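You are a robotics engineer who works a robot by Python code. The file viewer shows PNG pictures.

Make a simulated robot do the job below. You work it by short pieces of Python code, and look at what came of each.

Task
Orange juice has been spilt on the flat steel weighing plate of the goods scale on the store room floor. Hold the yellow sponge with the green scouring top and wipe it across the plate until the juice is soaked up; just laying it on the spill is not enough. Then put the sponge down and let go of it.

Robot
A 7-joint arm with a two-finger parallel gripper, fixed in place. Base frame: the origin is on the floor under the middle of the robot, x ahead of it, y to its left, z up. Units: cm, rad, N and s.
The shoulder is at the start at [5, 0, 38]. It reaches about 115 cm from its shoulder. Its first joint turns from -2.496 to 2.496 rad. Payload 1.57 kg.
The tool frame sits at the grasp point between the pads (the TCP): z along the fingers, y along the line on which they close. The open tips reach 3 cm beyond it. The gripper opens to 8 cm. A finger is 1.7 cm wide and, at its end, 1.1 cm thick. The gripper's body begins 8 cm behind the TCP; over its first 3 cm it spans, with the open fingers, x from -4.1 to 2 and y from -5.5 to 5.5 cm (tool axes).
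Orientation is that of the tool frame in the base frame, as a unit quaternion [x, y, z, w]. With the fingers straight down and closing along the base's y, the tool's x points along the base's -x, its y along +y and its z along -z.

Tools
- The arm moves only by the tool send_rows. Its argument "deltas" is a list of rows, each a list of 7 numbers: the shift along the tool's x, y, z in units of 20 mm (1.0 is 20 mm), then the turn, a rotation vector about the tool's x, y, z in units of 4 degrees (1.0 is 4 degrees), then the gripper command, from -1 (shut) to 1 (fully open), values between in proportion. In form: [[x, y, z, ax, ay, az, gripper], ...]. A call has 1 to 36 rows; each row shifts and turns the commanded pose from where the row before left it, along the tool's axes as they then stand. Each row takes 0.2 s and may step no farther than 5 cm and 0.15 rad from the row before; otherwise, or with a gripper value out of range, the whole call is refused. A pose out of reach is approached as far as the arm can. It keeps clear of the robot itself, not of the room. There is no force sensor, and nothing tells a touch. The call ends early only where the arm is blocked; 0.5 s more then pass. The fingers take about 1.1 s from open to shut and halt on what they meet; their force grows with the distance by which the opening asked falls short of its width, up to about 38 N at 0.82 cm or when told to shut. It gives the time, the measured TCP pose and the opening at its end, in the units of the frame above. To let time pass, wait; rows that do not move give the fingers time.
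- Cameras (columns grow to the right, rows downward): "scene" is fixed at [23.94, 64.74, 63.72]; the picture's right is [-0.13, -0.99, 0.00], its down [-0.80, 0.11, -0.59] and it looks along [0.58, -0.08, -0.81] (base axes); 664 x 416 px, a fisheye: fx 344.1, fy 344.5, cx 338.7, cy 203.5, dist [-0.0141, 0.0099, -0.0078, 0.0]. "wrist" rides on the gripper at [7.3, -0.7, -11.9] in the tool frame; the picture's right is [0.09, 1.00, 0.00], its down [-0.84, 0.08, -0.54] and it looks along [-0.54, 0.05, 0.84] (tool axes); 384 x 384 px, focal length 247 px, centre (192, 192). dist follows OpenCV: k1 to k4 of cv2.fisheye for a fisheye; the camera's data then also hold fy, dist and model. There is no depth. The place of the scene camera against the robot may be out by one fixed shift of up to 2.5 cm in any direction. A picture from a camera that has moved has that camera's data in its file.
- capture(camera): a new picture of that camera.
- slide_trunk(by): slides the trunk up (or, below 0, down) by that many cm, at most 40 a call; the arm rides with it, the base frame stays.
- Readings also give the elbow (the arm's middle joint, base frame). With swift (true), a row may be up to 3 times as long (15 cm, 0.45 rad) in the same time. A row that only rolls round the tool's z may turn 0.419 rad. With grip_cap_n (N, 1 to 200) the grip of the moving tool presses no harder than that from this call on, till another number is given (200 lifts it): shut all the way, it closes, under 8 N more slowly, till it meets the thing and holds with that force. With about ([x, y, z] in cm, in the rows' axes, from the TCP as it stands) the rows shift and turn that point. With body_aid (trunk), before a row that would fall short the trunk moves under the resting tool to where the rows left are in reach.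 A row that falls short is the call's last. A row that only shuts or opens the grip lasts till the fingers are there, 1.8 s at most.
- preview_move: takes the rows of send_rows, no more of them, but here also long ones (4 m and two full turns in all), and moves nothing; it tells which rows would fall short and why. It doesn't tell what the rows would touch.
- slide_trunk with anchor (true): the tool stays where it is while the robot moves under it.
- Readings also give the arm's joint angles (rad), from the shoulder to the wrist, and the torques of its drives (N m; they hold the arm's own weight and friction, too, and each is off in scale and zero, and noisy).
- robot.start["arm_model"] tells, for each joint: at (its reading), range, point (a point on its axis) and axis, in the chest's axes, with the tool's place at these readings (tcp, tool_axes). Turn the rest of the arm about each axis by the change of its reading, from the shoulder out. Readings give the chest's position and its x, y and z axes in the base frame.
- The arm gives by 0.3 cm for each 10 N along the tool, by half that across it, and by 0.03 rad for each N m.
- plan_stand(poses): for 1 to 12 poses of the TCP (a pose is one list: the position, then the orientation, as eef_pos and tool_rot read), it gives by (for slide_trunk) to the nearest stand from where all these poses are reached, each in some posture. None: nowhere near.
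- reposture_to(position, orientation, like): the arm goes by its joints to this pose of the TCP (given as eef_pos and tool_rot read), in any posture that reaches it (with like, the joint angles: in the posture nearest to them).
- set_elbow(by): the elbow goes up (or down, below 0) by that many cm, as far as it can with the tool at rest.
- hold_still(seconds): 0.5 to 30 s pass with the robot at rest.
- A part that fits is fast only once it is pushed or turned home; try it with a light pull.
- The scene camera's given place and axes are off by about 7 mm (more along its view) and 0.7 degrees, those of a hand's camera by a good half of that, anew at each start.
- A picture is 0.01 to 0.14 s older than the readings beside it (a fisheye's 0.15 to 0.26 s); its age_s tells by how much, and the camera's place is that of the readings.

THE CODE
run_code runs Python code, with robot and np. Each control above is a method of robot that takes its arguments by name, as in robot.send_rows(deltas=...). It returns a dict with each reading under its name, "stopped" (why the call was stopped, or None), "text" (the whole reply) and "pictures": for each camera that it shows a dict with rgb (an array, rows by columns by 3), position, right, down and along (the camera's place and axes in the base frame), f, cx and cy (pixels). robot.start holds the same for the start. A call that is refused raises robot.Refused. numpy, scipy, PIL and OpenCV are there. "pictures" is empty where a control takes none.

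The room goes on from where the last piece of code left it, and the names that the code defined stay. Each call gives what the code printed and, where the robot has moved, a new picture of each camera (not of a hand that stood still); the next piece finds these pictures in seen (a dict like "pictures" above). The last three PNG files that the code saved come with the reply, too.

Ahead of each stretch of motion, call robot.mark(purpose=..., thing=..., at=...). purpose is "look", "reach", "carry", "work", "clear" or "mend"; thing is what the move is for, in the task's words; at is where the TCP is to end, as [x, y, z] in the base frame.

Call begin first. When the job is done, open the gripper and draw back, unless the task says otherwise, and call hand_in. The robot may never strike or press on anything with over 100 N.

Request:
begin()

```text
The code runs in /workdir/runs/start0.
time: 0.0
eef_pos: [59.97, 2.18, 31.04]
tool_rot: [0.0, 1.0, 0.0, -0.001]
grip_width: 8.01
joint angles: [-0.147, 0.248, 0.124, 0.405, -0.26, 0.26, 0.164]
joint torques: [-0.23, -17.82, -0.77, -2.97, 0.07, -0.17, -0.04]
elbow: [45.15, -0.29, 75.51]
trunk travel left (down, up): [-10.0, 11.0]
chest position: [0.08, -0.01, 46.58]
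chest axes: [[1.0, 0.0, -0.0023], [0.0, 1.0, -0.001], [0.0023, 0.001, 1.0]]
at 0 s; pictures: scene, wrist
```

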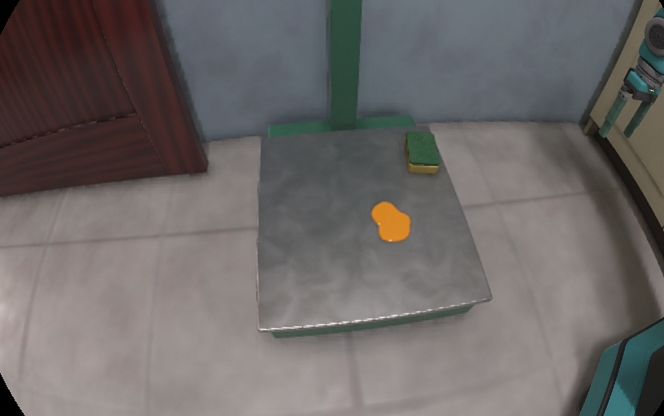

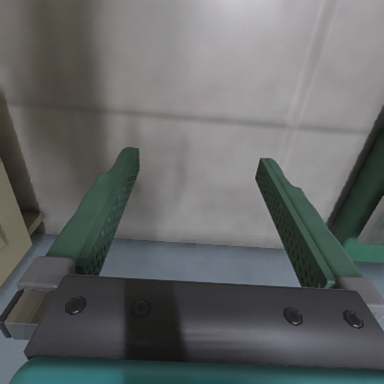

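```python
import cv2
from PIL import Image
s=robot.start
for k,v in s.items():
    if k!='pictures': print(k, v)
for n,p in s['pictures'].items():
    print(n,{k:(v if k!='rgb' else v.shape) for k,v in p.items()})
im=s['pictures']['scene']['rgb']
Image.fromarray(cv2.resize(im,None,fx=2.5,fy=2.5,interpolation=cv2.INTER_CUBIC)).save('a.png')
Image.fromarray(cv2.resize(im[100:260,340:500],None,fx=6,fy=6,interpolation=cv2.INTER_CUBIC)).save('b.png')
Image.fromarray(cv2.resize(im[0:160,560:664],None,fx=6,fy=6,interpolation=cv2.INTER_CUBIC)).save('c.png')
```

```text
stopped None
text time: 0.0
eef_pos: [59.97, 2.18, 31.04]
tool_rot: [0.0, 1.0, 0.0, -0.001]
grip_width: 8.01
joint angles: [-0.147, 0.248, 0.124, 0.405, -0.26, 0.26, 0.164]
joint torques: [-0.23, -17.82, -0.77, -2.97, 0.07, -0.17, -0.04]
elbow: [45.15, -0.29, 75.51]
trunk travel left (down, up): [-10.0, 11.0]
chest position: [0.08, -0.01, 46.58]
chest axes: [[1.0, 0.0, -0.0023], [0.0, 1.0, -0.001], [0.0023, 0.001, 1.0]]
time 0.0
eef_pos [59.97, 2.18, 31.04]
tool_rot [0.0, 1.0, 0.0, -0.001]
grip_width 8.01
joint angles [-0.147, 0.248, 0.124, 0.405, -0.26, 0.26, 0.164]
joint torques [-0.23, -17.82, -0.77, -2.97, 0.07, -0.17, -0.04]
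elbow [45.15, -0.29, 75.51]
trunk travel left (down, up) [-10.0, 11.0]
chest position [0.08, -0.01, 46.58]
chest axes [[1.0, 0.0, -0.0023], [0.0, 1.0, -0.001], [0.0023, 0.001, 1.0]]
arm_model {'at': [-0.14608, 0.24731, 0.12427, 0.40509, -0.26058, 0.26005, 0.16336], 'range': [[-2.46091, 2.46091], [-0.41888, 0.64577], [-0.62832, 0.62832], [-0.29671, 0.64577], [-2.86234, 2.86234], [-0.68068, 0.68068], [-3.00197, 3.00197]], 'point': [[4.91, -0.04, -8.46], [9.98, 0.69, 13.36], [19.67, 1.21, 23.96], [45.0, -0.36, 29.23], [50.01, 0.47, 24.13], [59.81, 2.09, 6.47], [59.83, 2.1, 0.47]], 'axis': [[0.0023, 0.001, -1.0], [-0.4367, 2.968, 0.0021], [1.462, 0.2161, -1.3475], [0.092, 3.9317, 0.7302], [0.6964, 0.1153, -0.7083], [-0.4878, 2.9601, 0.0021], [0.0032, 0.0012, -1.0]], 'slides': [False, False, False, False, False, False, False], 'tcp': [59.88, 2.12, -15.03], 'tool_axes': [[-1.0, 0.0001, -0.0032], [0.0001, 1.0, 0.0012], [0.0032, 0.0012, -1.0]]}
scene {'position': array([23.94, 64.74, 63.72]), 'right': array([-0.1328, -0.9911,  0.    ]), 'down': array([-0.8011,  0.1074, -0.5888]), 'along': array([ 0.5836, -0.0782, -0.8082]), 'f': 344.1, 'cx': 338.7, 'cy': 203.5, 'fy': 344.5, 'dist': array([-0.0141,  0.0099, -0.0078,  0.    ]), 'model': 'fisheye', 'age_s': 0.181, 'rgb': (416, 664, 3)}
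wrist {'position': array([52.66,  1.43, 42.95]), 'right': array([-9.340e-02,  9.957e-01, -8.000e-04]), 'down': array([0.8375, 0.079 , 0.5407]), 'along': array([ 0.5384,  0.0498, -0.8412]), 'f': 247.0, 'cx': 192.0, 'cy': 192.0, 'age_s': 0.101, 'rgb': (384, 384, 3)}
at 0 s; pictures: a.png, b.png, c.png
```

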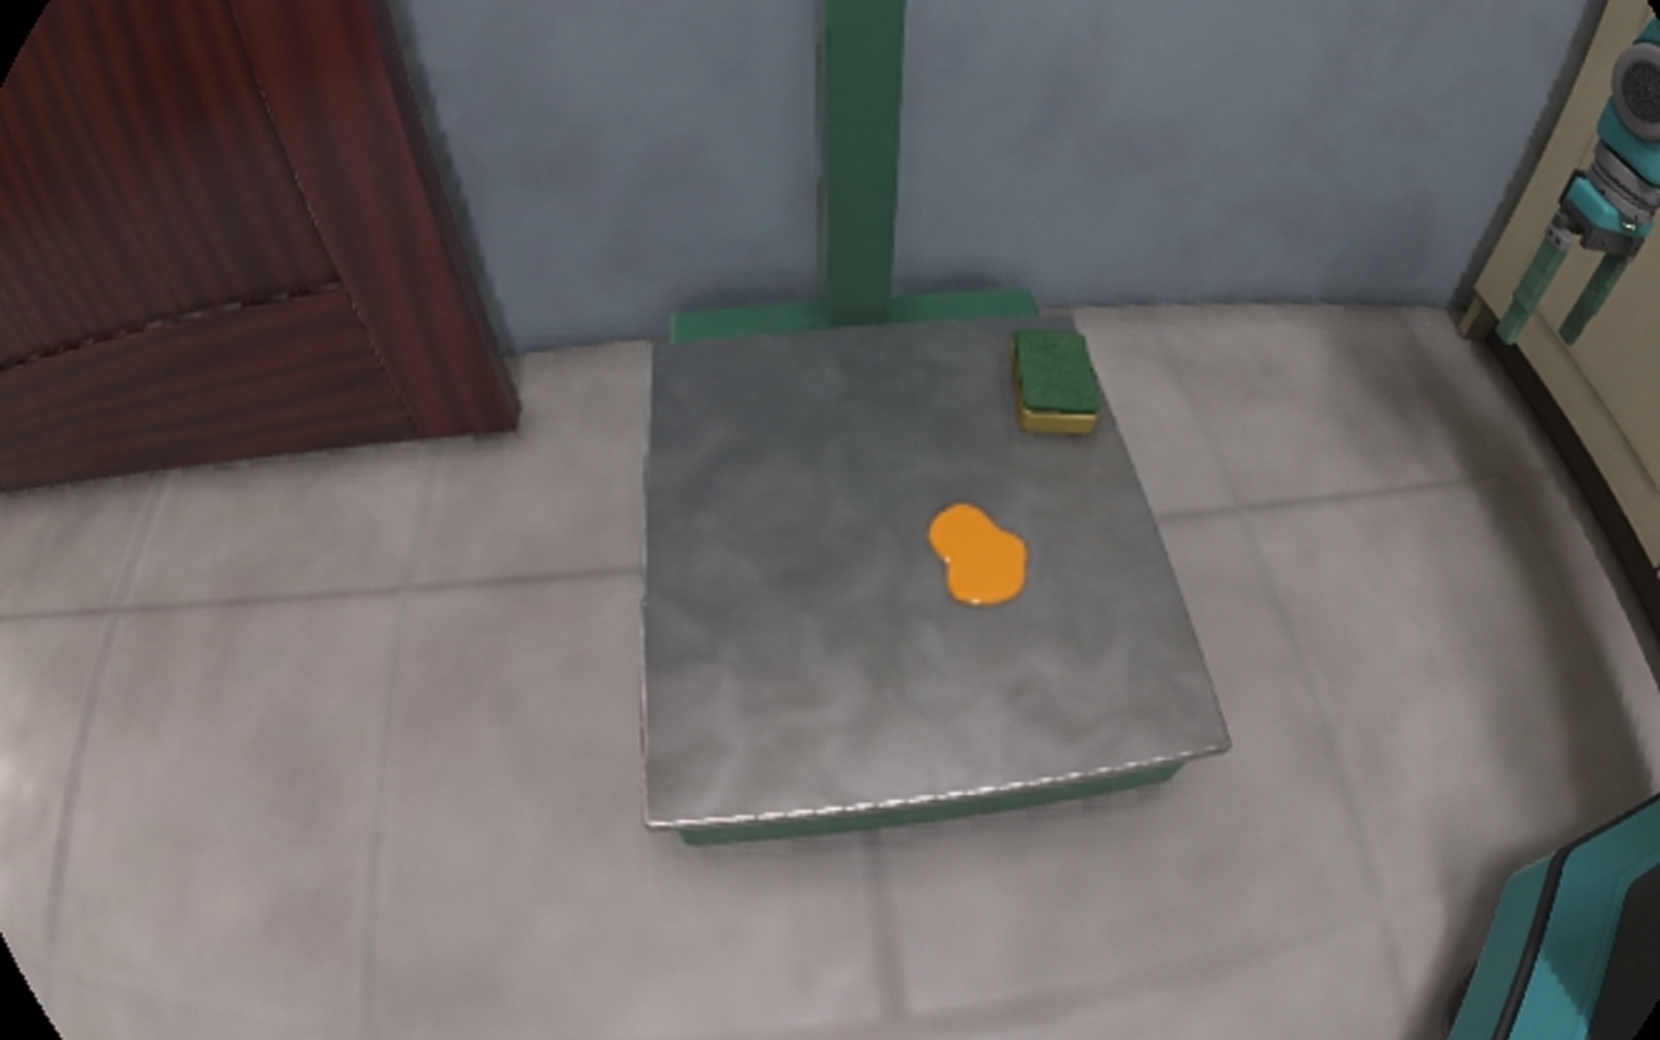

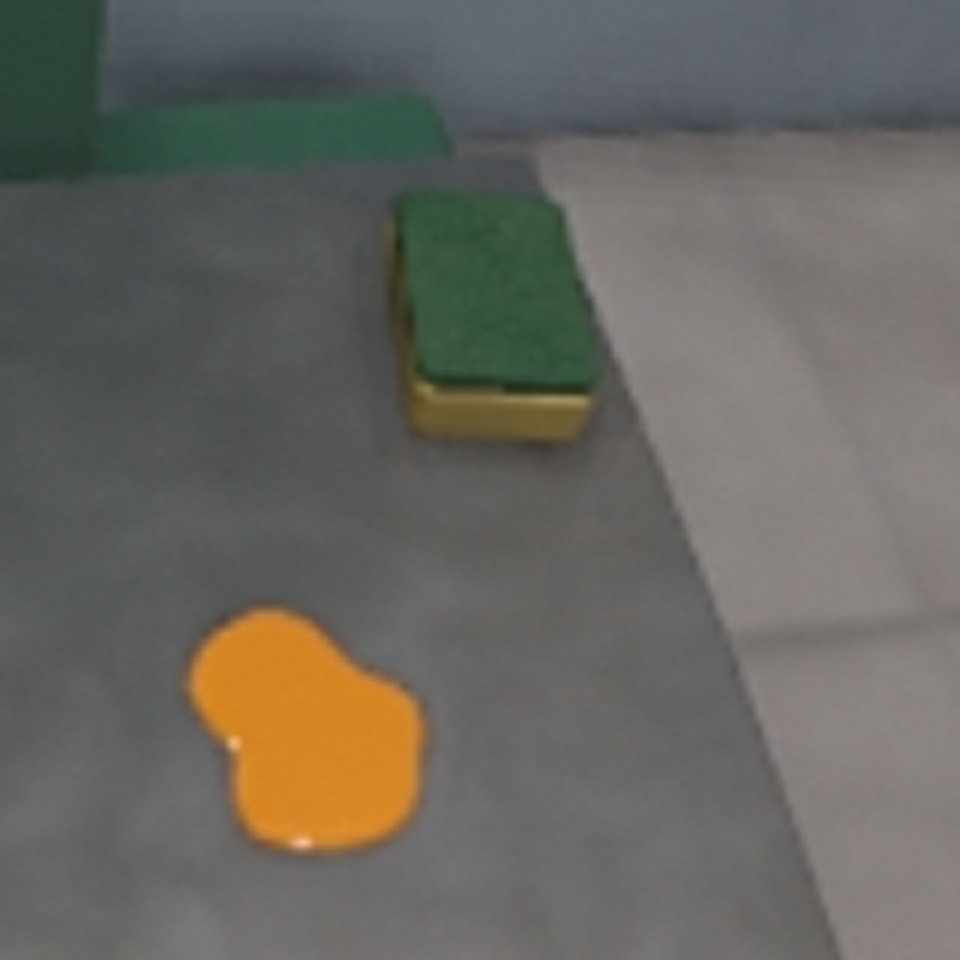

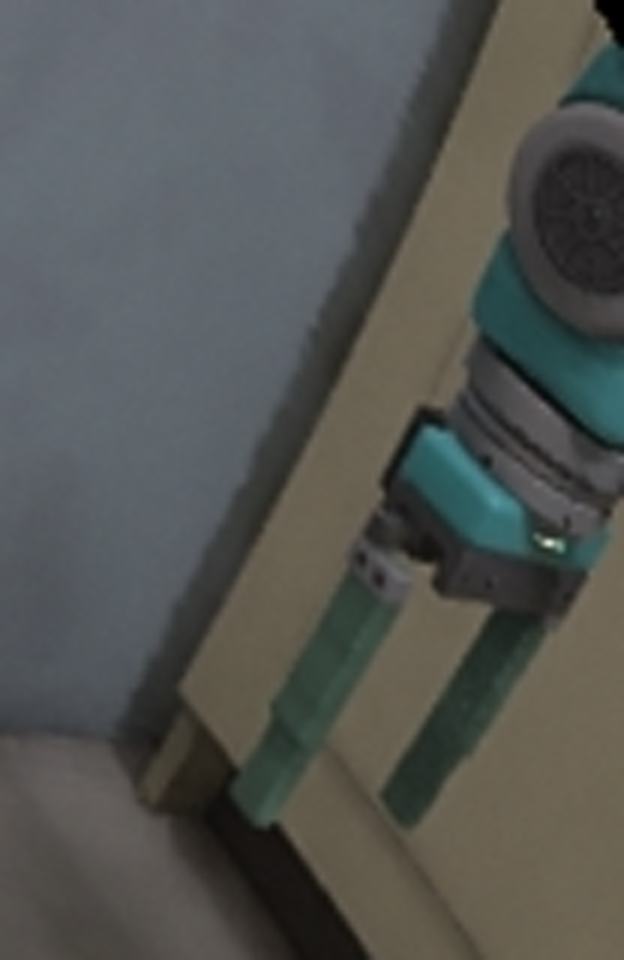

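```python
from scipy.spatial.transform import Rotation as Rot
def ray(p,u,v):
    if p.get('model')=='fisheye':
        K=np.array([[p['f'],0,p['cx']],[0,p['fy'],p['cy']],[0,0,1]])
        xd=(u-p['cx'])/p['f']; yd=(v-p['cy'])/p['fy']
        td=np.hypot(xd,yd); t=td; k=p['dist']
        for i in range(30):
            t=td/(1+k[0]*t**2+k[1]*t**4+k[2]*t**6+k[3]*t**8)
        d=np.array([xd/td*np.sin(t),yd/td*np.sin(t),np.cos(t)])
    else:
        d=np.array([(u-p['cx'])/p['f'],(v-p['cy'])/p['f'],1.])
    d=d[0]*p['right']+d[1]*p['down']+d[2]*p['along']
    return d/np.linalg.norm(d)
def proj(p,X):
    d=np.array(X)-p['position']
    c=np.array([d@p['right'],d@p['down'],d@p['along']])
    if p.get('model')=='fisheye':
        r=np.hypot(c[0],c[1]); t=np.arctan2(r,c[2]);k=p['dist']
        td=t*(1+k[0]*t**2+k[1]*t**4+k[2]*t**6+k[3]*t**8)
        return np.array([p['cx']+p['f']*td*c[0]/r,p['cy']+p['fy']*td*c[1]/r])
    return np.array([p['cx']+p['f']*c[0]/c[2],p['cy']+p['f']*c[1]/c[2]])
def onz(p,u,v,z):
    d=ray(p,u,v); return p['position']+d*(z-p['position'][2])/d[2]
S=s['pictures']['scene']; W0=s['pictures']['wrist']
for y in (4.55,-4.55):
    print(proj(S,[59.97,2.18+y,28.04]))
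print('seen',560+255/6,815/6,560+402/6,815/6)
for z in (0,5,8,10,12,15):
    print(z)
    for n,(u,v) in dict(FL=(261,136.5),FR=(429,126),NR=(491.5,298),NL=(258.5,330),spill=(391,221),spB1=(409,172.5),spB2=(436.5,173),baseL=(274,337),baseR=(470,311)).items():
        print('  ',n,onz(S,u,v,z).round(1))
for (u,v) in [(210,141),(260,136),(440,123),(580,122),(584,133)]: print(onz(S,u,v,0).round(1))
for (u,v) in [(120,239),(280,248),(44,234),(335,240),(330,215),(370,140)]: print('w',onz(W0,u,v,0).round(1))
Image.fromarray(cv2.resize(W0['rgb'],None,fx=3,fy=3,interpolation=cv2.INTER_CUBIC)).save('a.png')
```

```text
[598.50190746 133.99185623]
[622.63956828 134.13246936]
seen 602.5 135.83333333333334 627.0 135.83333333333334
0
   FL [95.5 76.9  0. ]
   FR [93.9 29.1 -0. ]
   NR [41.7 30.4 -0. ]
   NL [42.4 77.7  0. ]
   spill [63.6 47.7  0. ]
   spB1 [77.1 39.9  0. ]
   spB2 [76.1 32.8  0. ]
   baseL [40.8 74.8  0. ]
   baseR [40. 36.  0.]
5
   FL [89.9 75.9  5. ]
   FR [88.4 31.9  5. ]
   NR [40.3 33.1  5. ]
   NL [41.  76.7  5. ]
   spill [60.5 49.   5. ]
   spB1 [72.9 41.8  5. ]
   spB2 [72.  35.3  5. ]
   baseL [39.5 74.   5. ]
   baseR [38.8 38.3  5. ]
8
   FL [86.5 75.3  8. ]
   FR [85.1 33.6  8. ]
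   NR [39.5 34.7  8. ]
   NL [40.1 76.1  8. ]
   spill [58.6 49.8  8. ]
   spB1 [70.4 43.   8. ]
   spB2 [69.6 36.8  8. ]
   baseL [38.7 73.5  8. ]
   baseR [38.  39.6  8. ]
10
   FL [84.3 75.  10. ]
   FR [82.9 34.7 10. ]
   NR [38.9 35.8 10. ]
   NL [39.5 75.7 10. ]
   spill [57.4 50.3 10. ]
   spB1 [68.8 43.8 10. ]
   spB2 [67.9 37.8 10. ]
   baseL [38.1 73.2 10. ]
   baseR [37.5 40.5 10. ]
12
   FL [82.1 74.6 12. ]
   FR [80.7 35.8 12. ]
   NR [38.4 36.8 12. ]
   NL [38.9 75.3 12. ]
   spill [56.2 50.9 12. ]
   spB1 [67.1 44.6 12. ]
   spB2 [66.3 38.8 12. ]
   baseL [37.6 72.9 12. ]
   baseR [37.  41.4 12. ]
15
   FL [78.7 74.  15. ]
   FR [77.4 37.5 15. ]
   NR [37.5 38.5 15. ]
   NL [38.1 74.6 15. ]
   spill [54.3 51.7 15. ]
   spB1 [64.6 45.7 15. ]
   spB2 [63.8 40.3 15. ]
   baseL [36.8 72.4 15. ]
   baseR [36.2 42.8 15. ]
[96.5 91.9  0. ]
[95.8 77.1  0. ]
[95.  25.2  0. ]
[ 94.6 -33.2   0. ]
[ 88.8 -30.8   0. ]
w [ 94.8 -11.7   0. ]
w [94.2 26.7  0. ]
w [ 94.9 -29.2   0. ]
w [90.4 38.8  0. ]
w [83.3 34.7  0. ]
w [65.9 35.2 -0. ]
at 0 s; pictures: a.png
```

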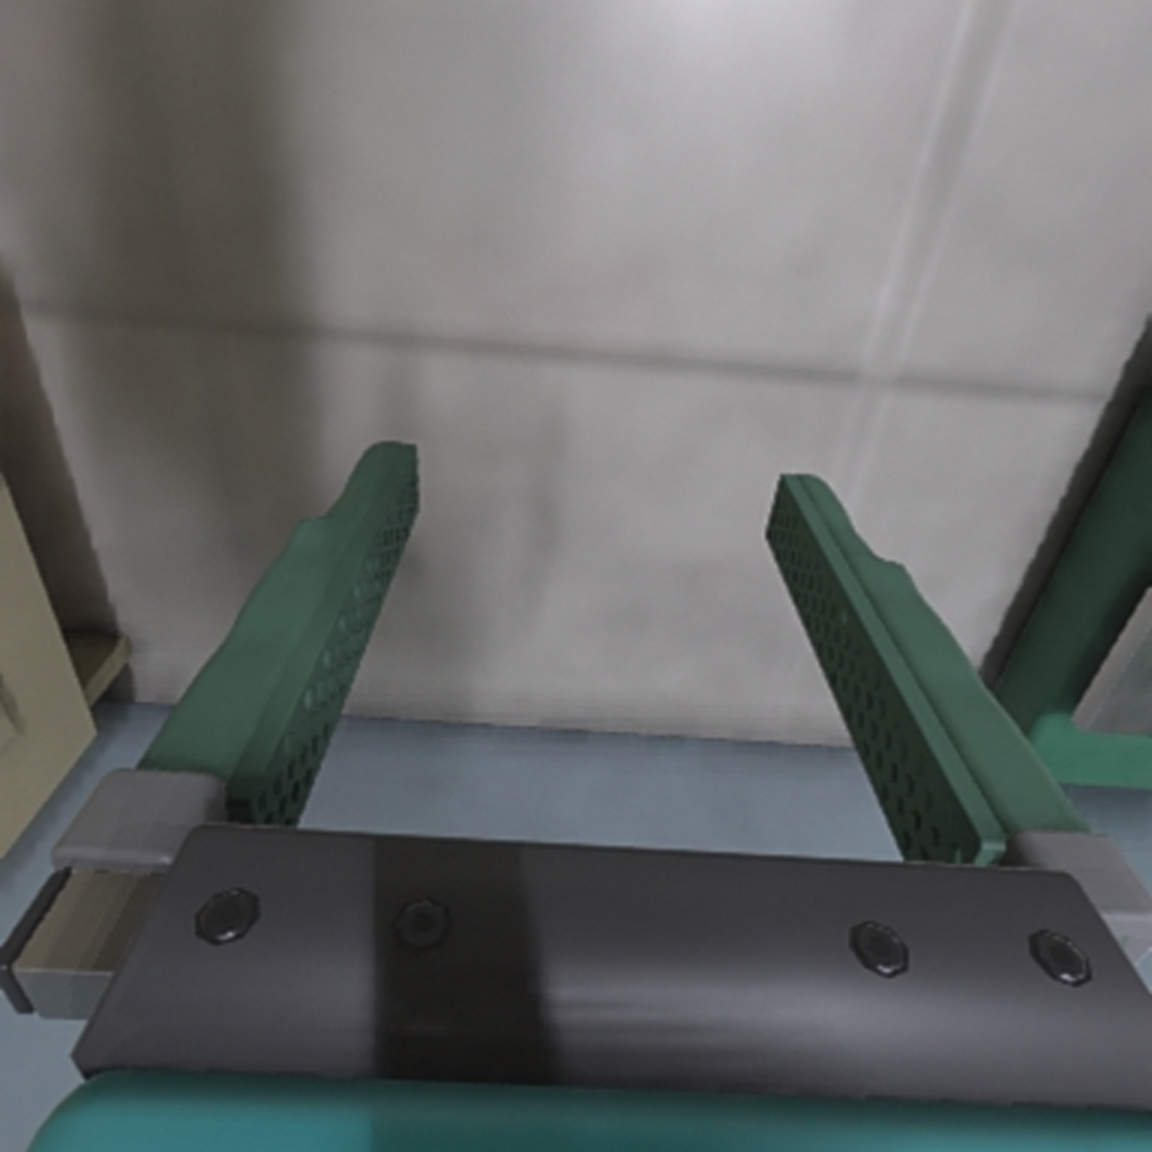

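```python
def tri(obs):
    A=np.zeros((3,3));b=np.zeros(3)
    for p,u,v in obs:
        d=ray(p,u,v);M=np.eye(3)-np.outer(d,d);A+=M;b+=M@p['position']
    X=np.linalg.solve(A,b)
    return X.round(2),[ (proj(p,X)-[u,v]).round(1) for p,u,v in obs]
print(tri([(S,429,126),(W0,358,243)]))
print(tri([(S,412.5,116),(W0,350,261)]))
Image.fromarray(cv2.resize(W0['rgb'][90:290,284:384],None,fx=6,fy=6,interpolation=cv2.INTER_CUBIC)).save('a.png')
for y in (4,-4):
    for x in (.85,-.85): print(proj(W0,[59.97+x,2.18+y,28.04])*3)
```

```text
(array([82.32, 34.82, 10.07]), [array([0.2, 1.4]), array([0.3, 1.9])])
(array([88.55, 37.03,  8.41]), [array([0.1, 0.7]), array([0.2, 0.9])])
[747.71401585 539.20986932]
[764.61897824 472.24312787]
[399.90352536 510.41677585]
[397.15915579 440.10588002]
at 0 s; pictures: a.png
```

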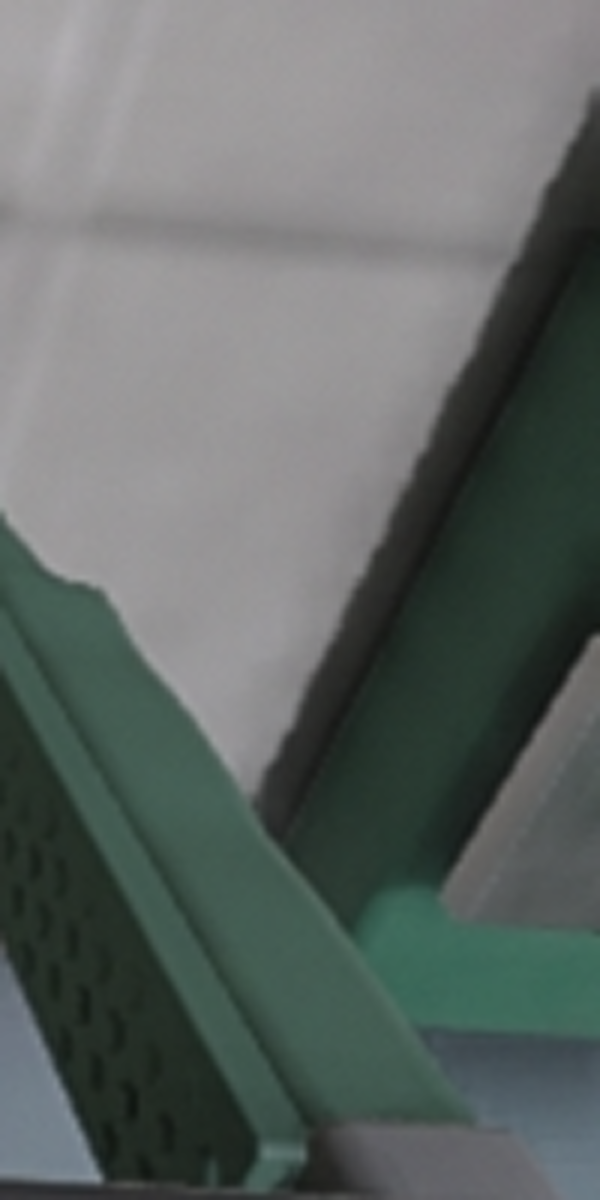

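```python
print(tri([(S,340+533/6-.5,100+155/6-.5),(W0,362.7,243.7)]))
def px(u,v): return 340+(u+.5)/6-.5,100+(v+.5)/6-.5
top=[px(394,192),px(560,197),px(603,388),px(418,380)]
bot=[px(412,438),px(585,442)]
for zp in (10,11):
    print([onz(S,*q,zp).round(1) for q in bot])
    for h in (2.5,3,3.5):
        P=np.array([onz(S,*q,zp+h) for q in top]); print(zp,h,P.round(1).tolist(),P.mean(0).round(1))
def omask(im):
    h=cv2.cvtColor(im,cv2.COLOR_RGB2HSV)
    return (h[...,0]>8)&(h[...,0]<22)&(h[...,1]>150)&(h[...,2]>150)
m=omask(S['rgb']); vv,uu=np.nonzero(m)
P=np.array([onz(S,u,v,10.7) for u,v in zip(uu,vv)]); print(len(P),P.min(0),P.max(0),P.mean(0))
def Rdown(yaw): return Rot.from_euler('z',yaw,degrees=True)*Rot.from_quat([0,1,0,0])
print(robot.plan_stand(poses=[[72,41,14.5]+list(Rdown(-7).as_quat()),[72,41,24]+list(Rdown(-7).as_quat()),[48,50,14.5]+list(Rdown(-7).as_quat()),[66,53,14.5]+list(Rdown(-7).as_quat())]))
```

```text
(array([81.96, 35.22, 10.6 ]), [array([0.3, 1.4]), array([0.4, 2. ])])
[array([68.8, 44. , 10. ]), array([67.9, 37.7, 10. ])]
10 2.5 [[78.7, 42.3, 12.5], [77.9, 35.9, 12.5], [68.2, 37.5, 12.5], [69.2, 44.0, 12.5]] [73.5 39.9 12.5]
10 3 [[78.2, 42.5, 13.0], [77.4, 36.1, 13.0], [67.7, 37.7, 13.0], [68.8, 44.2, 13.0]] [73.  40.2 13. ]
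10 3.5 [[77.7, 42.7, 13.5], [76.9, 36.4, 13.5], [67.3, 38.0, 13.5], [68.3, 44.4, 13.5]] [72.5 40.4 13.5]
[array([67.9, 44.3, 11. ]), array([67. , 38.2, 11. ])]
11 2.5 [[77.7, 42.7, 13.5], [76.9, 36.4, 13.5], [67.3, 38.0, 13.5], [68.3, 44.4, 13.5]] [72.5 40.4 13.5]
11 3 [[77.1, 43.0, 14.0], [76.3, 36.7, 14.0], [66.9, 38.3, 14.0], [67.9, 44.6, 14.0]] [72.1 40.6 14. ]
11 3.5 [[76.6, 43.2, 14.5], [75.8, 37.0, 14.5], [66.4, 38.5, 14.5], [67.5, 44.8, 14.5]] [71.6 40.9 14.5]
1071 [52.74053897 47.03226109 10.7       ] [61.47312007 53.84010355 10.7       ] [56.81415711 50.60646517 10.7       ]
{'stopped': None, 'text': 'by: None', 'by': None, 'pictures': {}}
at 0 s; pictures: scene, wrist
```

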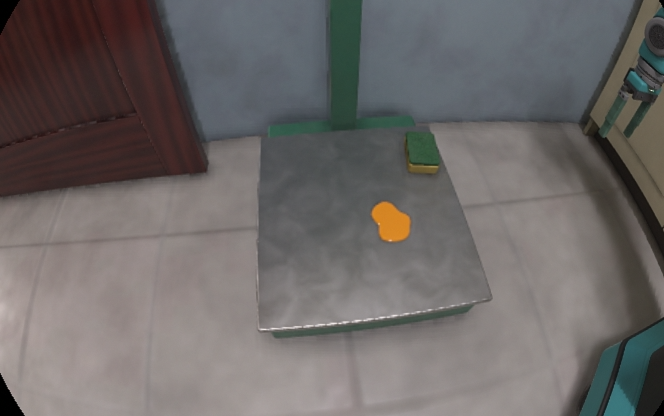

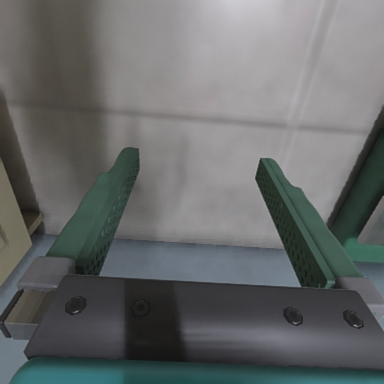

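```python
for pos in ([72,41,14.5],[72,41,24],[48,50,14.5],[66,53,14.5],[57,50,14.5]):
    print(pos,robot.plan_stand(poses=[pos+list(Rdown(-7).as_quat())])['text'])
def mkrows(p0,R0,poses,g):
    rows=[];p=np.array(p0,float);R=R0
    for i,(q,Rq) in enumerate(poses):
        d=R.inv().apply(np.array(q)-p)/2.0
        a=(R.inv()*Rq).as_rotvec()/np.radians(4)
        gg=g[i] if hasattr(g,'__len__') else g
        rows.append([float(x) for x in (*d,*a,gg)]);p=np.array(q,float);R=Rq
    return rows
p0=np.array(s['eef_pos']);R0=Rot.from_quat(s['tool_rot'])
print(robot.preview_move(deltas=mkrows(p0,R0,[([72,41,24],Rdown(-7)),([72,41,14.5],Rdown(-7)),([66,53,14.5],Rdown(-7)),([48,50,14.5],Rdown(-7))],1))['text'])
```

```text
[72, 41, 14.5] by: None
[72, 41, 24] by: None
[48, 50, 14.5] by: 0.0
[66, 53, 14.5] by: None
[57, 50, 14.5] by: 0.0
would fall short: row 1, 2, 3, 4 (row 1: the arm can't take that pose from this posture; short by 1.7 cm and 0.0 rad; another posture of the arm reaches the last pose; with body_aid the robot looks for a place from which the rows are in reach)
at 0 s; pictures: scene, wrist
```

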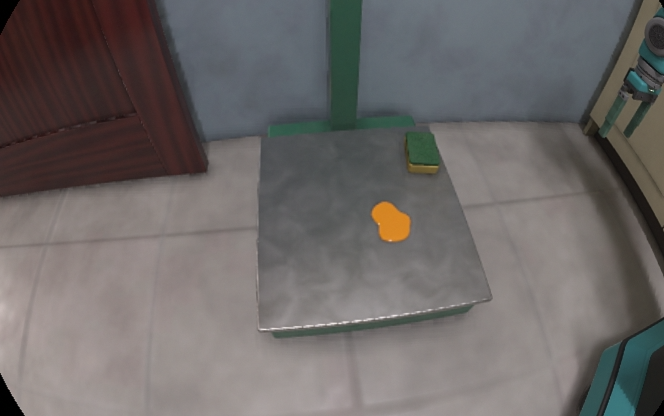

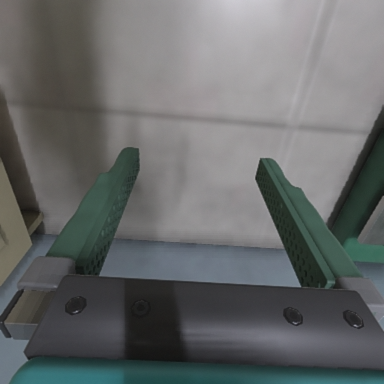

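```python
from scipy.optimize import least_squares
M=s['arm_model']; q0=np.array(M['at']); rng=np.array(M['range']); PT=np.array(M['point']); AX=np.array(M['axis'])
Cax=np.array(s['chest axes']).T; Cp=np.array(s['chest position'])
def fk(q,dz=0,full=False):
    R=np.eye(3);t=np.zeros(3);pts=[]
    for i in range(7):
        pts.append(Cp+[0,0,dz]+Cax@(R@PT[i]+t))
        Ri=Rot.from_rotvec(AX[i]*(q[i]-q0[i])).as_matrix()
        t=t+R@(PT[i]-Ri@PT[i]);R=R@Ri
    p=R@np.array(M['tcp'])+t; Rt=R@np.array(M['tool_axes']).T
    out=(Cp+[0,0,dz]+Cax@p,Rot.from_matrix(Cax@Rt))
    return (out+(np.array(pts),)) if full else out
print(fk(q0,full=True))
def ik(p,R,dz=0,qi=None):
    qi=q0 if qi is None else qi
    def f(q):
        a,b=fk(q,dz); return np.r_[a-p,30*(b*R.inv()).as_rotvec(),0.02*(q-qi)]
    r=least_squares(f,np.clip(qi,rng[:,0]+1e-3,rng[:,1]-1e-3),bounds=(rng[:,0],rng[:,1]))
    return r.x,np.linalg.norm(r.fun[:6])
def Rg(yaw,lean): # lean about the closing axis, fingers point away from the robot
    return Rot.from_euler('z',yaw,degrees=True)*Rot.from_euler('y',-lean,degrees=True)*Rot.from_quat([0,1,0,0])
print(Rg(0,20).apply([0,0,1]))
for dz in (-10,-5,0,5):
  for lean in (0,10,20,30):
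    q,e=ik(np.array([72,41,14.5]),Rg(-9,lean),dz); print(dz,lean,q.round(2),round(e,2))
for lean in (5,10,15,20,25,30):
    print(lean,[robot.plan_stand(poses=[pos+list(Rg(-9,lean).as_quat())])['by'] for pos in ([72,41,14.5],[70,41,24],[66,53,14.5],[48,50,14.5])])
```

```text
(array([59.925431,  2.09497 , 31.410156]), Rotation.from_matrix(array([[-9.99999590e-01,  9.96895219e-05,  9.00052117e-04],
                            [ 9.98694247e-05,  9.99999975e-01,  1.99837692e-04],
                            [-9.00032173e-04,  1.99927498e-04, -9.99999575e-01]])), array([[ 4.9705420e+00, -5.8460000e-02,  3.8108747e+01],
       [ 1.0090728e+01,  6.9336000e-01,  5.9916356e+01],
       [ 1.9805108e+01,  1.2239600e+00,  7.0493549e+01],
       [ 4.5147229e+01, -3.4077000e-01,  7.5706860e+01],
       [ 5.0145499e+01,  4.8413000e-01,  7.0594507e+01],
       [ 5.9904881e+01,  2.0864700e+00,  5.2910347e+01],
       [ 5.9911081e+01,  2.0904700e+00,  4.6910291e+01]]))
[ 0.34202014  0.         -0.93969262]
-10 0 [-0.59  0.46  0.02  0.05 -0.01  0.48  0.71] 7.3
-10 10 [-0.62  0.46  0.02  0.05 -0.12  0.45  0.76] 5.16
-10 20 [-0.66  0.47  0.01  0.05 -0.26  0.41  0.84] 3.24
-10 30 [-0.69  0.48 -0.    0.05 -0.42  0.38  0.95] 1.63
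-5 0 [-0.59  0.48  0.02  0.05 -0.01  0.45  0.71] 8.26
-5 10 [-0.62  0.49  0.02  0.05 -0.12  0.42  0.77] 6.18
-5 20 [-0.66  0.49  0.01  0.05 -0.26  0.38  0.86] 4.36
-5 30 [-0.69  0.5  -0.    0.05 -0.43  0.35  0.98] 2.89
0 0 [-0.59  0.5   0.02  0.05 -0.    0.42  0.71] 9.5
0 10 [-0.62  0.51  0.02  0.05 -0.12  0.39  0.78] 7.5
0 20 [-0.66  0.52  0.01  0.05 -0.27  0.36  0.87] 5.79
0 30 [-0.69  0.53 -0.    0.05 -0.45  0.32  1.02] 4.47
5 0 [-0.6   0.53  0.02  0.05  0.    0.39  0.71] 11.03
5 10 [-0.62  0.53  0.02  0.05 -0.12  0.36  0.78] 9.12
5 20 [-0.66  0.54  0.01  0.05 -0.27  0.33  0.89] 7.54
5 30 [-0.69  0.55 -0.    0.05 -0.46  0.29  1.05] 6.36
5 [-10.0, 0.0, None, 0.0]
10 [0.0, 0.0, None, 0.0]
15 [0.0, 0.0, -10.0, 0.0]
20 [0.0, 0.0, 0.0, 0.0]
25 [0.0, 0.0, 0.0, 0.0]
30 [0.0, 0.0, 0.0, 0.0]
at 0 s; pictures: scene, wrist
```

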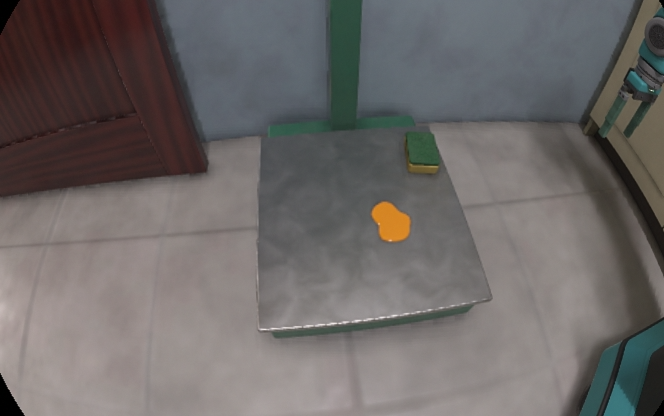

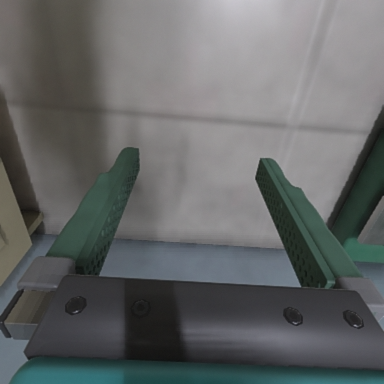

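```python
for lean in (15,20,25,30):
    R=Rg(-9,lean); ax=R.apply([0,0,1])
    G=np.array([71,40.8,14.3])
    path=[(G-ax*10,R),(G,R),(G+[0,0,4],R),([64,50,16],R),([64,50,14.3],R),([64,54,14.3],R),([47,54,14.3],R),([47,47,14.3],R),([64,47,14.3],R)]
    print(lean,robot.preview_move(deltas=mkrows(p0,R0,path,1))['text'])
```

```text
15 every row is in reach
20 every row is in reach
25 every row is in reach
30 every row is in reach
at 0 s; pictures: scene, wrist
```

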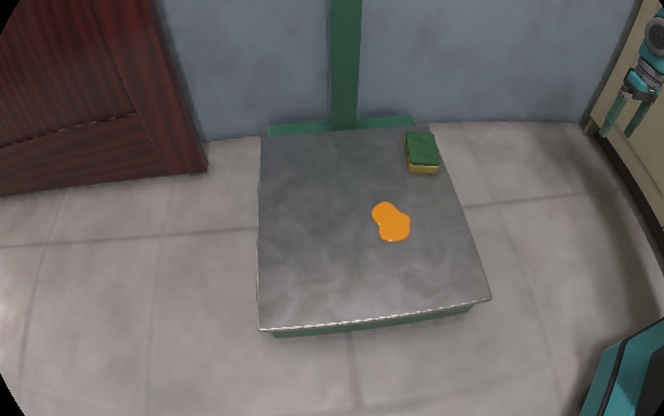

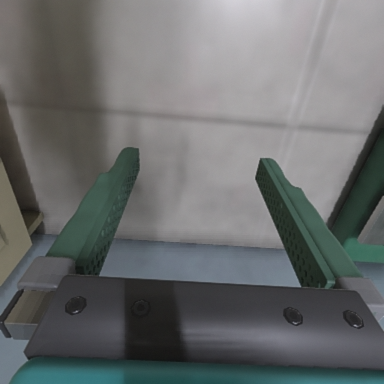

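```python
from scipy.spatial.transform import Slerp
def ease(n):
    t=np.arange(1,n+1)/n; return t*t*(3-2*t)
def seg(pa,Ra,pb,Rb,n):
    sl=Slerp([0,1],Rot.concatenate([Ra,Rb]))
    return [(np.array(pa)+(np.array(pb)-np.array(pa))*t,sl(min(t,1))) for t in ease(n)]
R=Rg(-8.5,20); ax=R.apply([0,0,1])
G=np.array([71.4,40.8,14.4]); PRE=G-9*ax
rows=mkrows(p0,R0,seg(p0,R0,PRE,R,15),1)
print(np.abs(rows).max(0),robot.preview_move(deltas=rows)['text'])
robot.mark(purpose='reach',thing='yellow sponge with the green scouring top',at=[float(x) for x in G])
r=robot.send_rows(deltas=rows); print(r['text']); print(PRE,R.as_quat())
cmd=(PRE.copy(),R)
```

```text
[0.28848235 1.97702968 0.43564175 0.03682513 0.50119476 0.21007391
 1.        ] every row is in reach
time: 4.0
eef_pos: [68.5, 41.34, 23.16]
tool_rot: [0.072, 0.982, -0.015, 0.174]
grip_width: 8.01
joint angles: [-0.333, 0.431, -0.253, 0.18, -0.201, 0.302, 1.091]
joint torques: [0.05, -21.61, 2.53, -3.96, -0.34, -0.27, -0.03]
elbow: [44.6, 29.82, 60.86]
joints allow a turn about the tool's z of: [1.92, -4.014]
trunk travel left (down, up): [-10.0, 11.0]
chest position: [0.21, 0.06, 46.47]
chest axes: [[1.0, 0.0, -0.0025], [0.0, 1.0, -0.0031], [0.0025, 0.0031, 1.0]]
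[68.35562987 41.25498416 22.85723359] [ 0.07298262  0.98209971 -0.0128688   0.17317068]
at 4 s; pictures: scene, wrist
```

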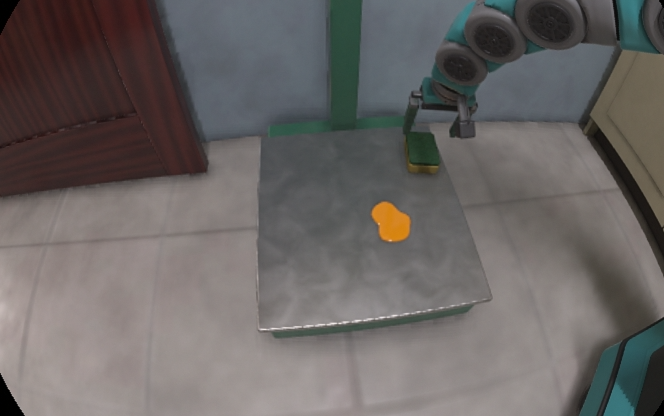

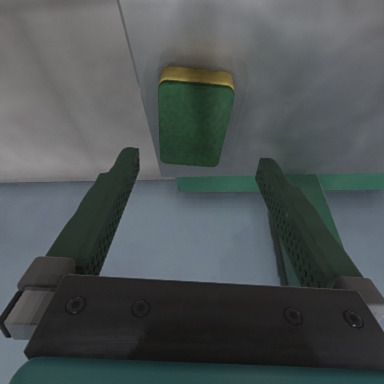

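```python
W1=seen['wrist'];S1=seen['scene']; r1=r
print({k:v for k,v in W1.items() if k!='rgb'})
def crop(im,x0,y0,x1,y1,k,name,gain=1.0):
    c=cv2.resize(im[y0:y1,x0:x1],None,fx=k,fy=k,interpolation=cv2.INTER_CUBIC)
    Image.fromarray(np.clip(c*gain,0,255).astype(np.uint8)).save(name)
crop(W1['rgb'],120,50,280,210,7,'a.png',1.7)
crop(S1['rgb'],380,70,490,190,9,'b.png',1.5)
```

```text
{'position': array([57.44, 42.13, 31.64]), 'right': array([ 0.0594,  0.9976, -0.0335]), 'down': array([ 0.6063, -0.0094,  0.7952]), 'along': array([ 0.7931, -0.0676, -0.6055]), 'f': 247.0, 'cx': 192.0, 'cy': 192.0, 'age_s': 0.111}
at 4 s; pictures: a.png, b.png
```

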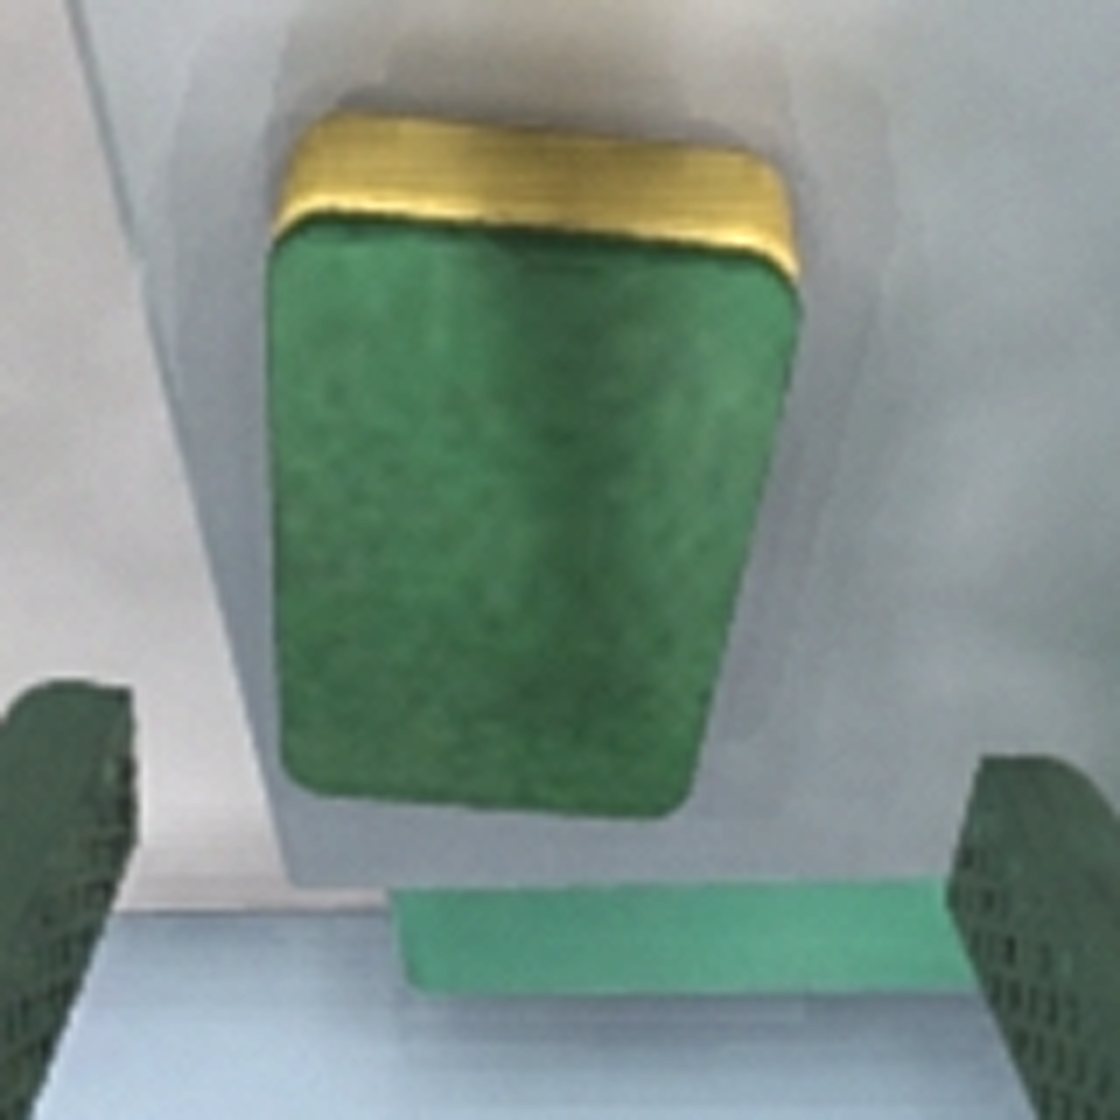

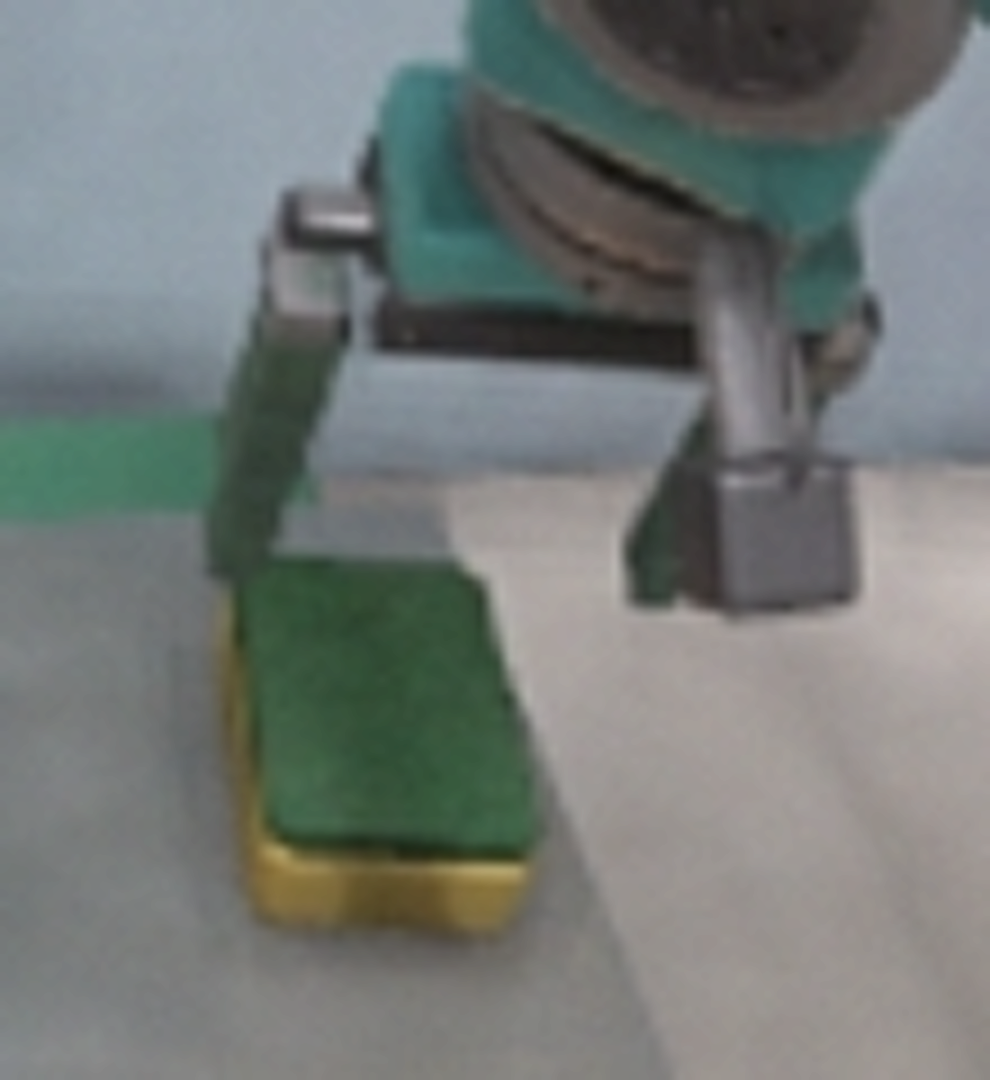

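```python
def cp(x0,y0,k): return lambda u,v:(x0+(u+.5)/k-.5,y0+(v+.5)/k-.5)
w=cp(120,50,7); sc=cp(380,70,9); sc0=cp(560,0,6); w0=cp(284,90,6); s6=cp(340,100,6)
def pose(r): return np.array(r['eef_pos']),Rot.from_quat(r['tool_rot'])
def adjS(p,x):
    Rr=Rot.from_rotvec(x[3:6]); o=dict(p); o['position']=p['position']+x[:3]
    for k in('right','down','along'): o[k]=Rr.apply(p[k])
    return o
def adjW(p,Rt,x):
    return adjS(p,np.r_[Rt.apply(x[:3]),Rt.apply(x[3:6])])
pA,RA=pose(s); pB,RB=pose(r1)
def linedist(p,A,B,uv):
    n=np.cross(A-p['position'],B-p['position']);n/=np.linalg.norm(n)
    return p['f']*(n@ray(p,*uv))
def res(x,show=False):
    Sx=adjS(S,x[0:6]); Wa=adjW(W0,RA,x[6:12]); Wb=adjW(W1,RB,x[6:12])
    zp,cx,cy,yaw,L,Wd,H=x[12:19]; FR=np.r_[x[19:21],zp]; BC=x[21:24]; wx,wa=x[24:26]; pa=x[26]
    o={}
    o['prior']=np.r_[x[0:3]/1.2,x[3:6]/0.009,x[6:9]/0.3,x[9:12]/0.005]
    ft=[((.85,-4,3),w(132,690)),((-.85,-4,3),w(137,845)),((.85,4,3),w(981,757)),((-.85,4,3),w(947,905))]
    o['ftW']=np.concatenate([proj(Wb,pB+RB.apply(a))-b for a,b in ft])/1.0
    o['ftS']=np.concatenate([proj(Sx,pA+RA.apply([0,4.5,3]))-sc0(255,812),proj(Sx,pA+RA.apply([0,-4.5,3]))-sc0(402,812),
        proj(Sx,pB+RB.apply([.85,5,3]))-sc(211,577),proj(Sx,pB+RB.apply([.85,-4,3]))-sc(632,602)])/1.0
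    o['FR']=np.r_[proj(Sx,FR)-s6(533,155),proj(Wa,FR)-w0(475,925),proj(Wb,FR)-w(291,885)]/0.7
    o['BC']=np.r_[proj(Sx,BC)-s6(430,94),proj(Wb,BC)-w(412,993)]/1.0
    e1=np.array([np.cos(yaw),np.sin(yaw),0]);e2=np.array([-np.sin(yaw),np.cos(yaw),0])
    C=lambda a,b,h:np.array([cx,cy,zp+h])+a*L/2*e1+b*Wd/2*e2
    l=[]
    for uv in (w(268,300),w(280,740)): l.append(linedist(Wb,C(-1,-1,H),C(1,-1,H),uv))
    for uv in (w(797,350),w(697,770)): l.append(linedist(Wb,C(-1,1,H),C(1,1,H),uv))
    for uv in (w(340,795),w(630,818)): l.append(linedist(Wb,C(1,-1,H),C(1,1,H),uv))
    for uv in (w(350,224),w(720,261)): l.append(linedist(Wb,C(-1,-1,H),C(-1,1,H),uv))
    for uv in (w(380,114),w(700,146)): l.append(linedist(Wb,C(-1,-1,0),C(-1,1,0),uv))
    o['spW']=np.array(l)/0.6; l=[]
    for uv in (s6(567,220),s6(599,355)): l.append(linedist(Sx,C(-1,-1,H),C(1,-1,H),uv))
    for uv in (s6(398,220),s6(417,355)): l.append(linedist(Sx,C(-1,1,H),C(1,1,H),uv))
    for uv in (s6(420,192),s6(535,196)): l.append(linedist(Sx,C(1,-1,H),C(1,1,H),uv))
    for uv in (s6(445,376),s6(575,382)): l.append(linedist(Sx,C(-1,-1,H),C(-1,1,H),uv))
    for uv in (s6(440,438),s6(560,442)): l.append(linedist(Sx,C(-1,-1,0),C(-1,1,0),uv))
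    o['spS']=np.array(l)/0.6
    A=np.array([wx,0,0.]);B=A+50*np.array([np.sin(wa),np.cos(wa),0])
    o['wall']=np.array([linedist(Sx,A,B,uv) for uv in (s6(600,135),s6(900,130),sc0(40,737),(220,140))]+[linedist(Wa,A,B,uv) for uv in ((120,238),(280,248))]+[linedist(Wb,A,B,uv) for uv in (w(140,911),w(370,909))])/1.0
    E=FR-30*np.array([np.cos(pa),np.sin(pa),0])
    o['edge']=np.array([linedist(Sx,FR,E,uv) for uv in (s6(735,640),s6(838,950),(490,294))]+[linedist(Wb,FR,E,uv) for uv in (w(76,10),w(170,390))])/0.7
    if show:
        for k,v in o.items(): print(k,v.round(1))
    return np.concatenate(list(o.values()))
x0=np.r_[np.zeros(12),10.7,72,40.6,-.15,9.5,6.3,3,82,35,88,37,8.5,95,0,0]
f=least_squares(res,x0,loss='soft_l1'); X=f.x; res(X,True)
sd=np.sqrt(np.diag(np.linalg.inv(f.jac.T@f.jac)))
print(X.round(3)); print(sd.round(3)); print(np.degrees(X[15]))
```

```text
prior [ 0.2 -0.7 -0.8 -0.1  0.3  1.7 -0.4 -0.8 -0.8  0.2 -0.1  0.8]
ftW [ 0.1 -0.7  0.1  0.4  0.3 -0.4 -0.6  0.7]
ftS [ 0.2 -0.5 -0.2  0.1  0.9  0.1  0.1 -0.2]
FR [-0.   0.2 -0.  -0.  -0.3  0.2]
BC [-0.   0.1 -0.   0.1]
spW [-0.2  0.1  0.1 -0.1  0.1 -0.1 -0.6 -0.4  0.5  0.5]
spS [-0.   0.3  0.1 -0.2 -0.3  0.3  1.   0.9 -1.  -0.8]
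wall [ 0.1 -0.1 -0.4 -0.2  0.1 -0.6  0.2  0.4]
edge [-1.5 -0.2  0.8 -0.2  0.1]
[ 2.5600e-01 -8.6000e-01 -9.1400e-01 -1.0000e-03  2.0000e-03  1.5000e-02
 -1.2400e-01 -2.5100e-01 -2.5200e-01  1.0000e-03 -0.0000e+00  4.0000e-03
  1.0055e+01  7.2758e+01  4.0290e+01 -1.4700e-01  9.4470e+00  6.4320e+00
  2.7760e+00  8.2453e+01  3.5329e+01  9.1789e+01  3.6409e+01  5.5540e+00
  9.4844e+01  1.0000e-03 -4.0000e-03]
[0.437 0.465 0.453 0.006 0.005 0.006 0.089 0.088 0.129 0.004 0.004 0.004
 0.208 0.176 0.063 0.008 0.133 0.081 0.121 0.218 0.128 1.632 0.415 1.293
 0.337 0.006 0.007]
-8.398411920843062
at 4 s; pictures: none, as the robot has not moved
```

```python
Sx=adjS(S,X[:6]); ZP=X[12]
G=np.array([72.05,40.39,13.9]); R=Rg(-8.4,20)
pc,Rc=pose(r)
rows=mkrows(pc,Rc,seg(pc,Rc,G,R,8),1)
print(robot.preview_move(deltas=rows)['text'])
robot.mark(purpose='reach',thing='yellow sponge with the green scouring top',at=[float(x) for x in G])
r=robot.send_rows(deltas=rows); print(r['text'])
```

```text
every row is in reach
time: 6.1
eef_pos: [71.9, 40.47, 13.84]
tool_rot: [0.073, 0.982, -0.011, 0.173]
grip_width: 8.01
joint angles: [-0.319, 0.527, -0.216, 0.11, -0.344, 0.307, 1.082]
joint torques: [0.02, -24.28, 0.66, -3.44, -0.46, -0.36, -0.07]
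elbow: [47.78, 28.2, 51.17]
joints allow a turn about the tool's z of: [2.269, -4.014]
trunk travel left (down, up): [-10.0, 11.0]
chest position: [0.22, 0.06, 46.47]
chest axes: [[1.0, 0.0, -0.0028], [0.0, 1.0, -0.0031], [0.0028, 0.0031, 1.0]]
at 6 s; pictures: scene, wrist
```

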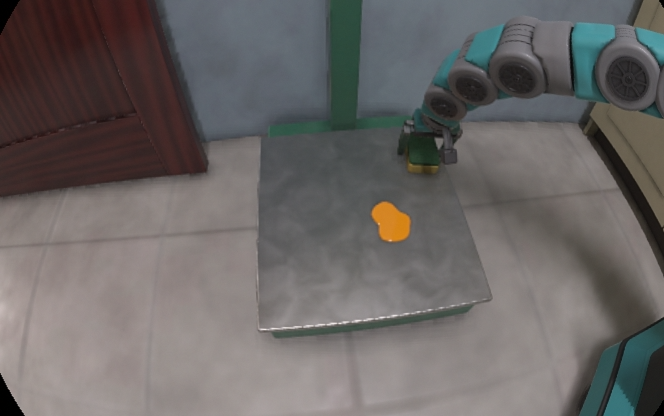

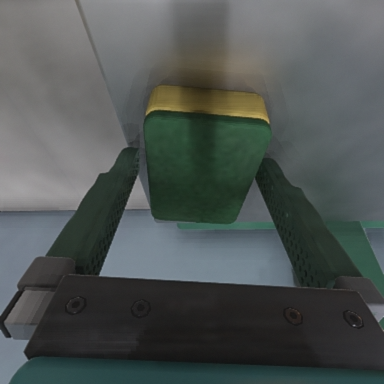

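```python
W2=seen['wrist'];S2=seen['scene']; r2=r; pC,RC=pose(r2)
Wc=adjW(W2,RC,X[6:12])
zp,cx,cy,yaw,L,Wd,H=X[12:19]
e1=np.array([np.cos(yaw),np.sin(yaw),0]);e2=np.array([-np.sin(yaw),np.cos(yaw),0])
C=lambda a,b,h:np.array([cx,cy,zp+h])+a*L/2*e1+b*Wd/2*e2
k=6;x0_,y0_=110,70
c=np.clip(cv2.resize(W2['rgb'][70:240,110:290],None,fx=k,fy=k,interpolation=cv2.INTER_CUBIC)*1.8,0,255).astype(np.uint8)
for h in (0,H):
    for a,b in ((-1,-1),(-1,1),(1,1),(1,-1)):
        u,v=proj(Wc,C(a,b,h)); cv2.circle(c,(int((u-x0_+.5)*k),int((v-y0_+.5)*k)),4,(255,0,0),-1)
Image.fromarray(c).save('a.png')
crop(S2['rgb'],380,90,480,190,9,'b.png',1.5)
```

```text
at 6 s; pictures: a.png, b.png
```

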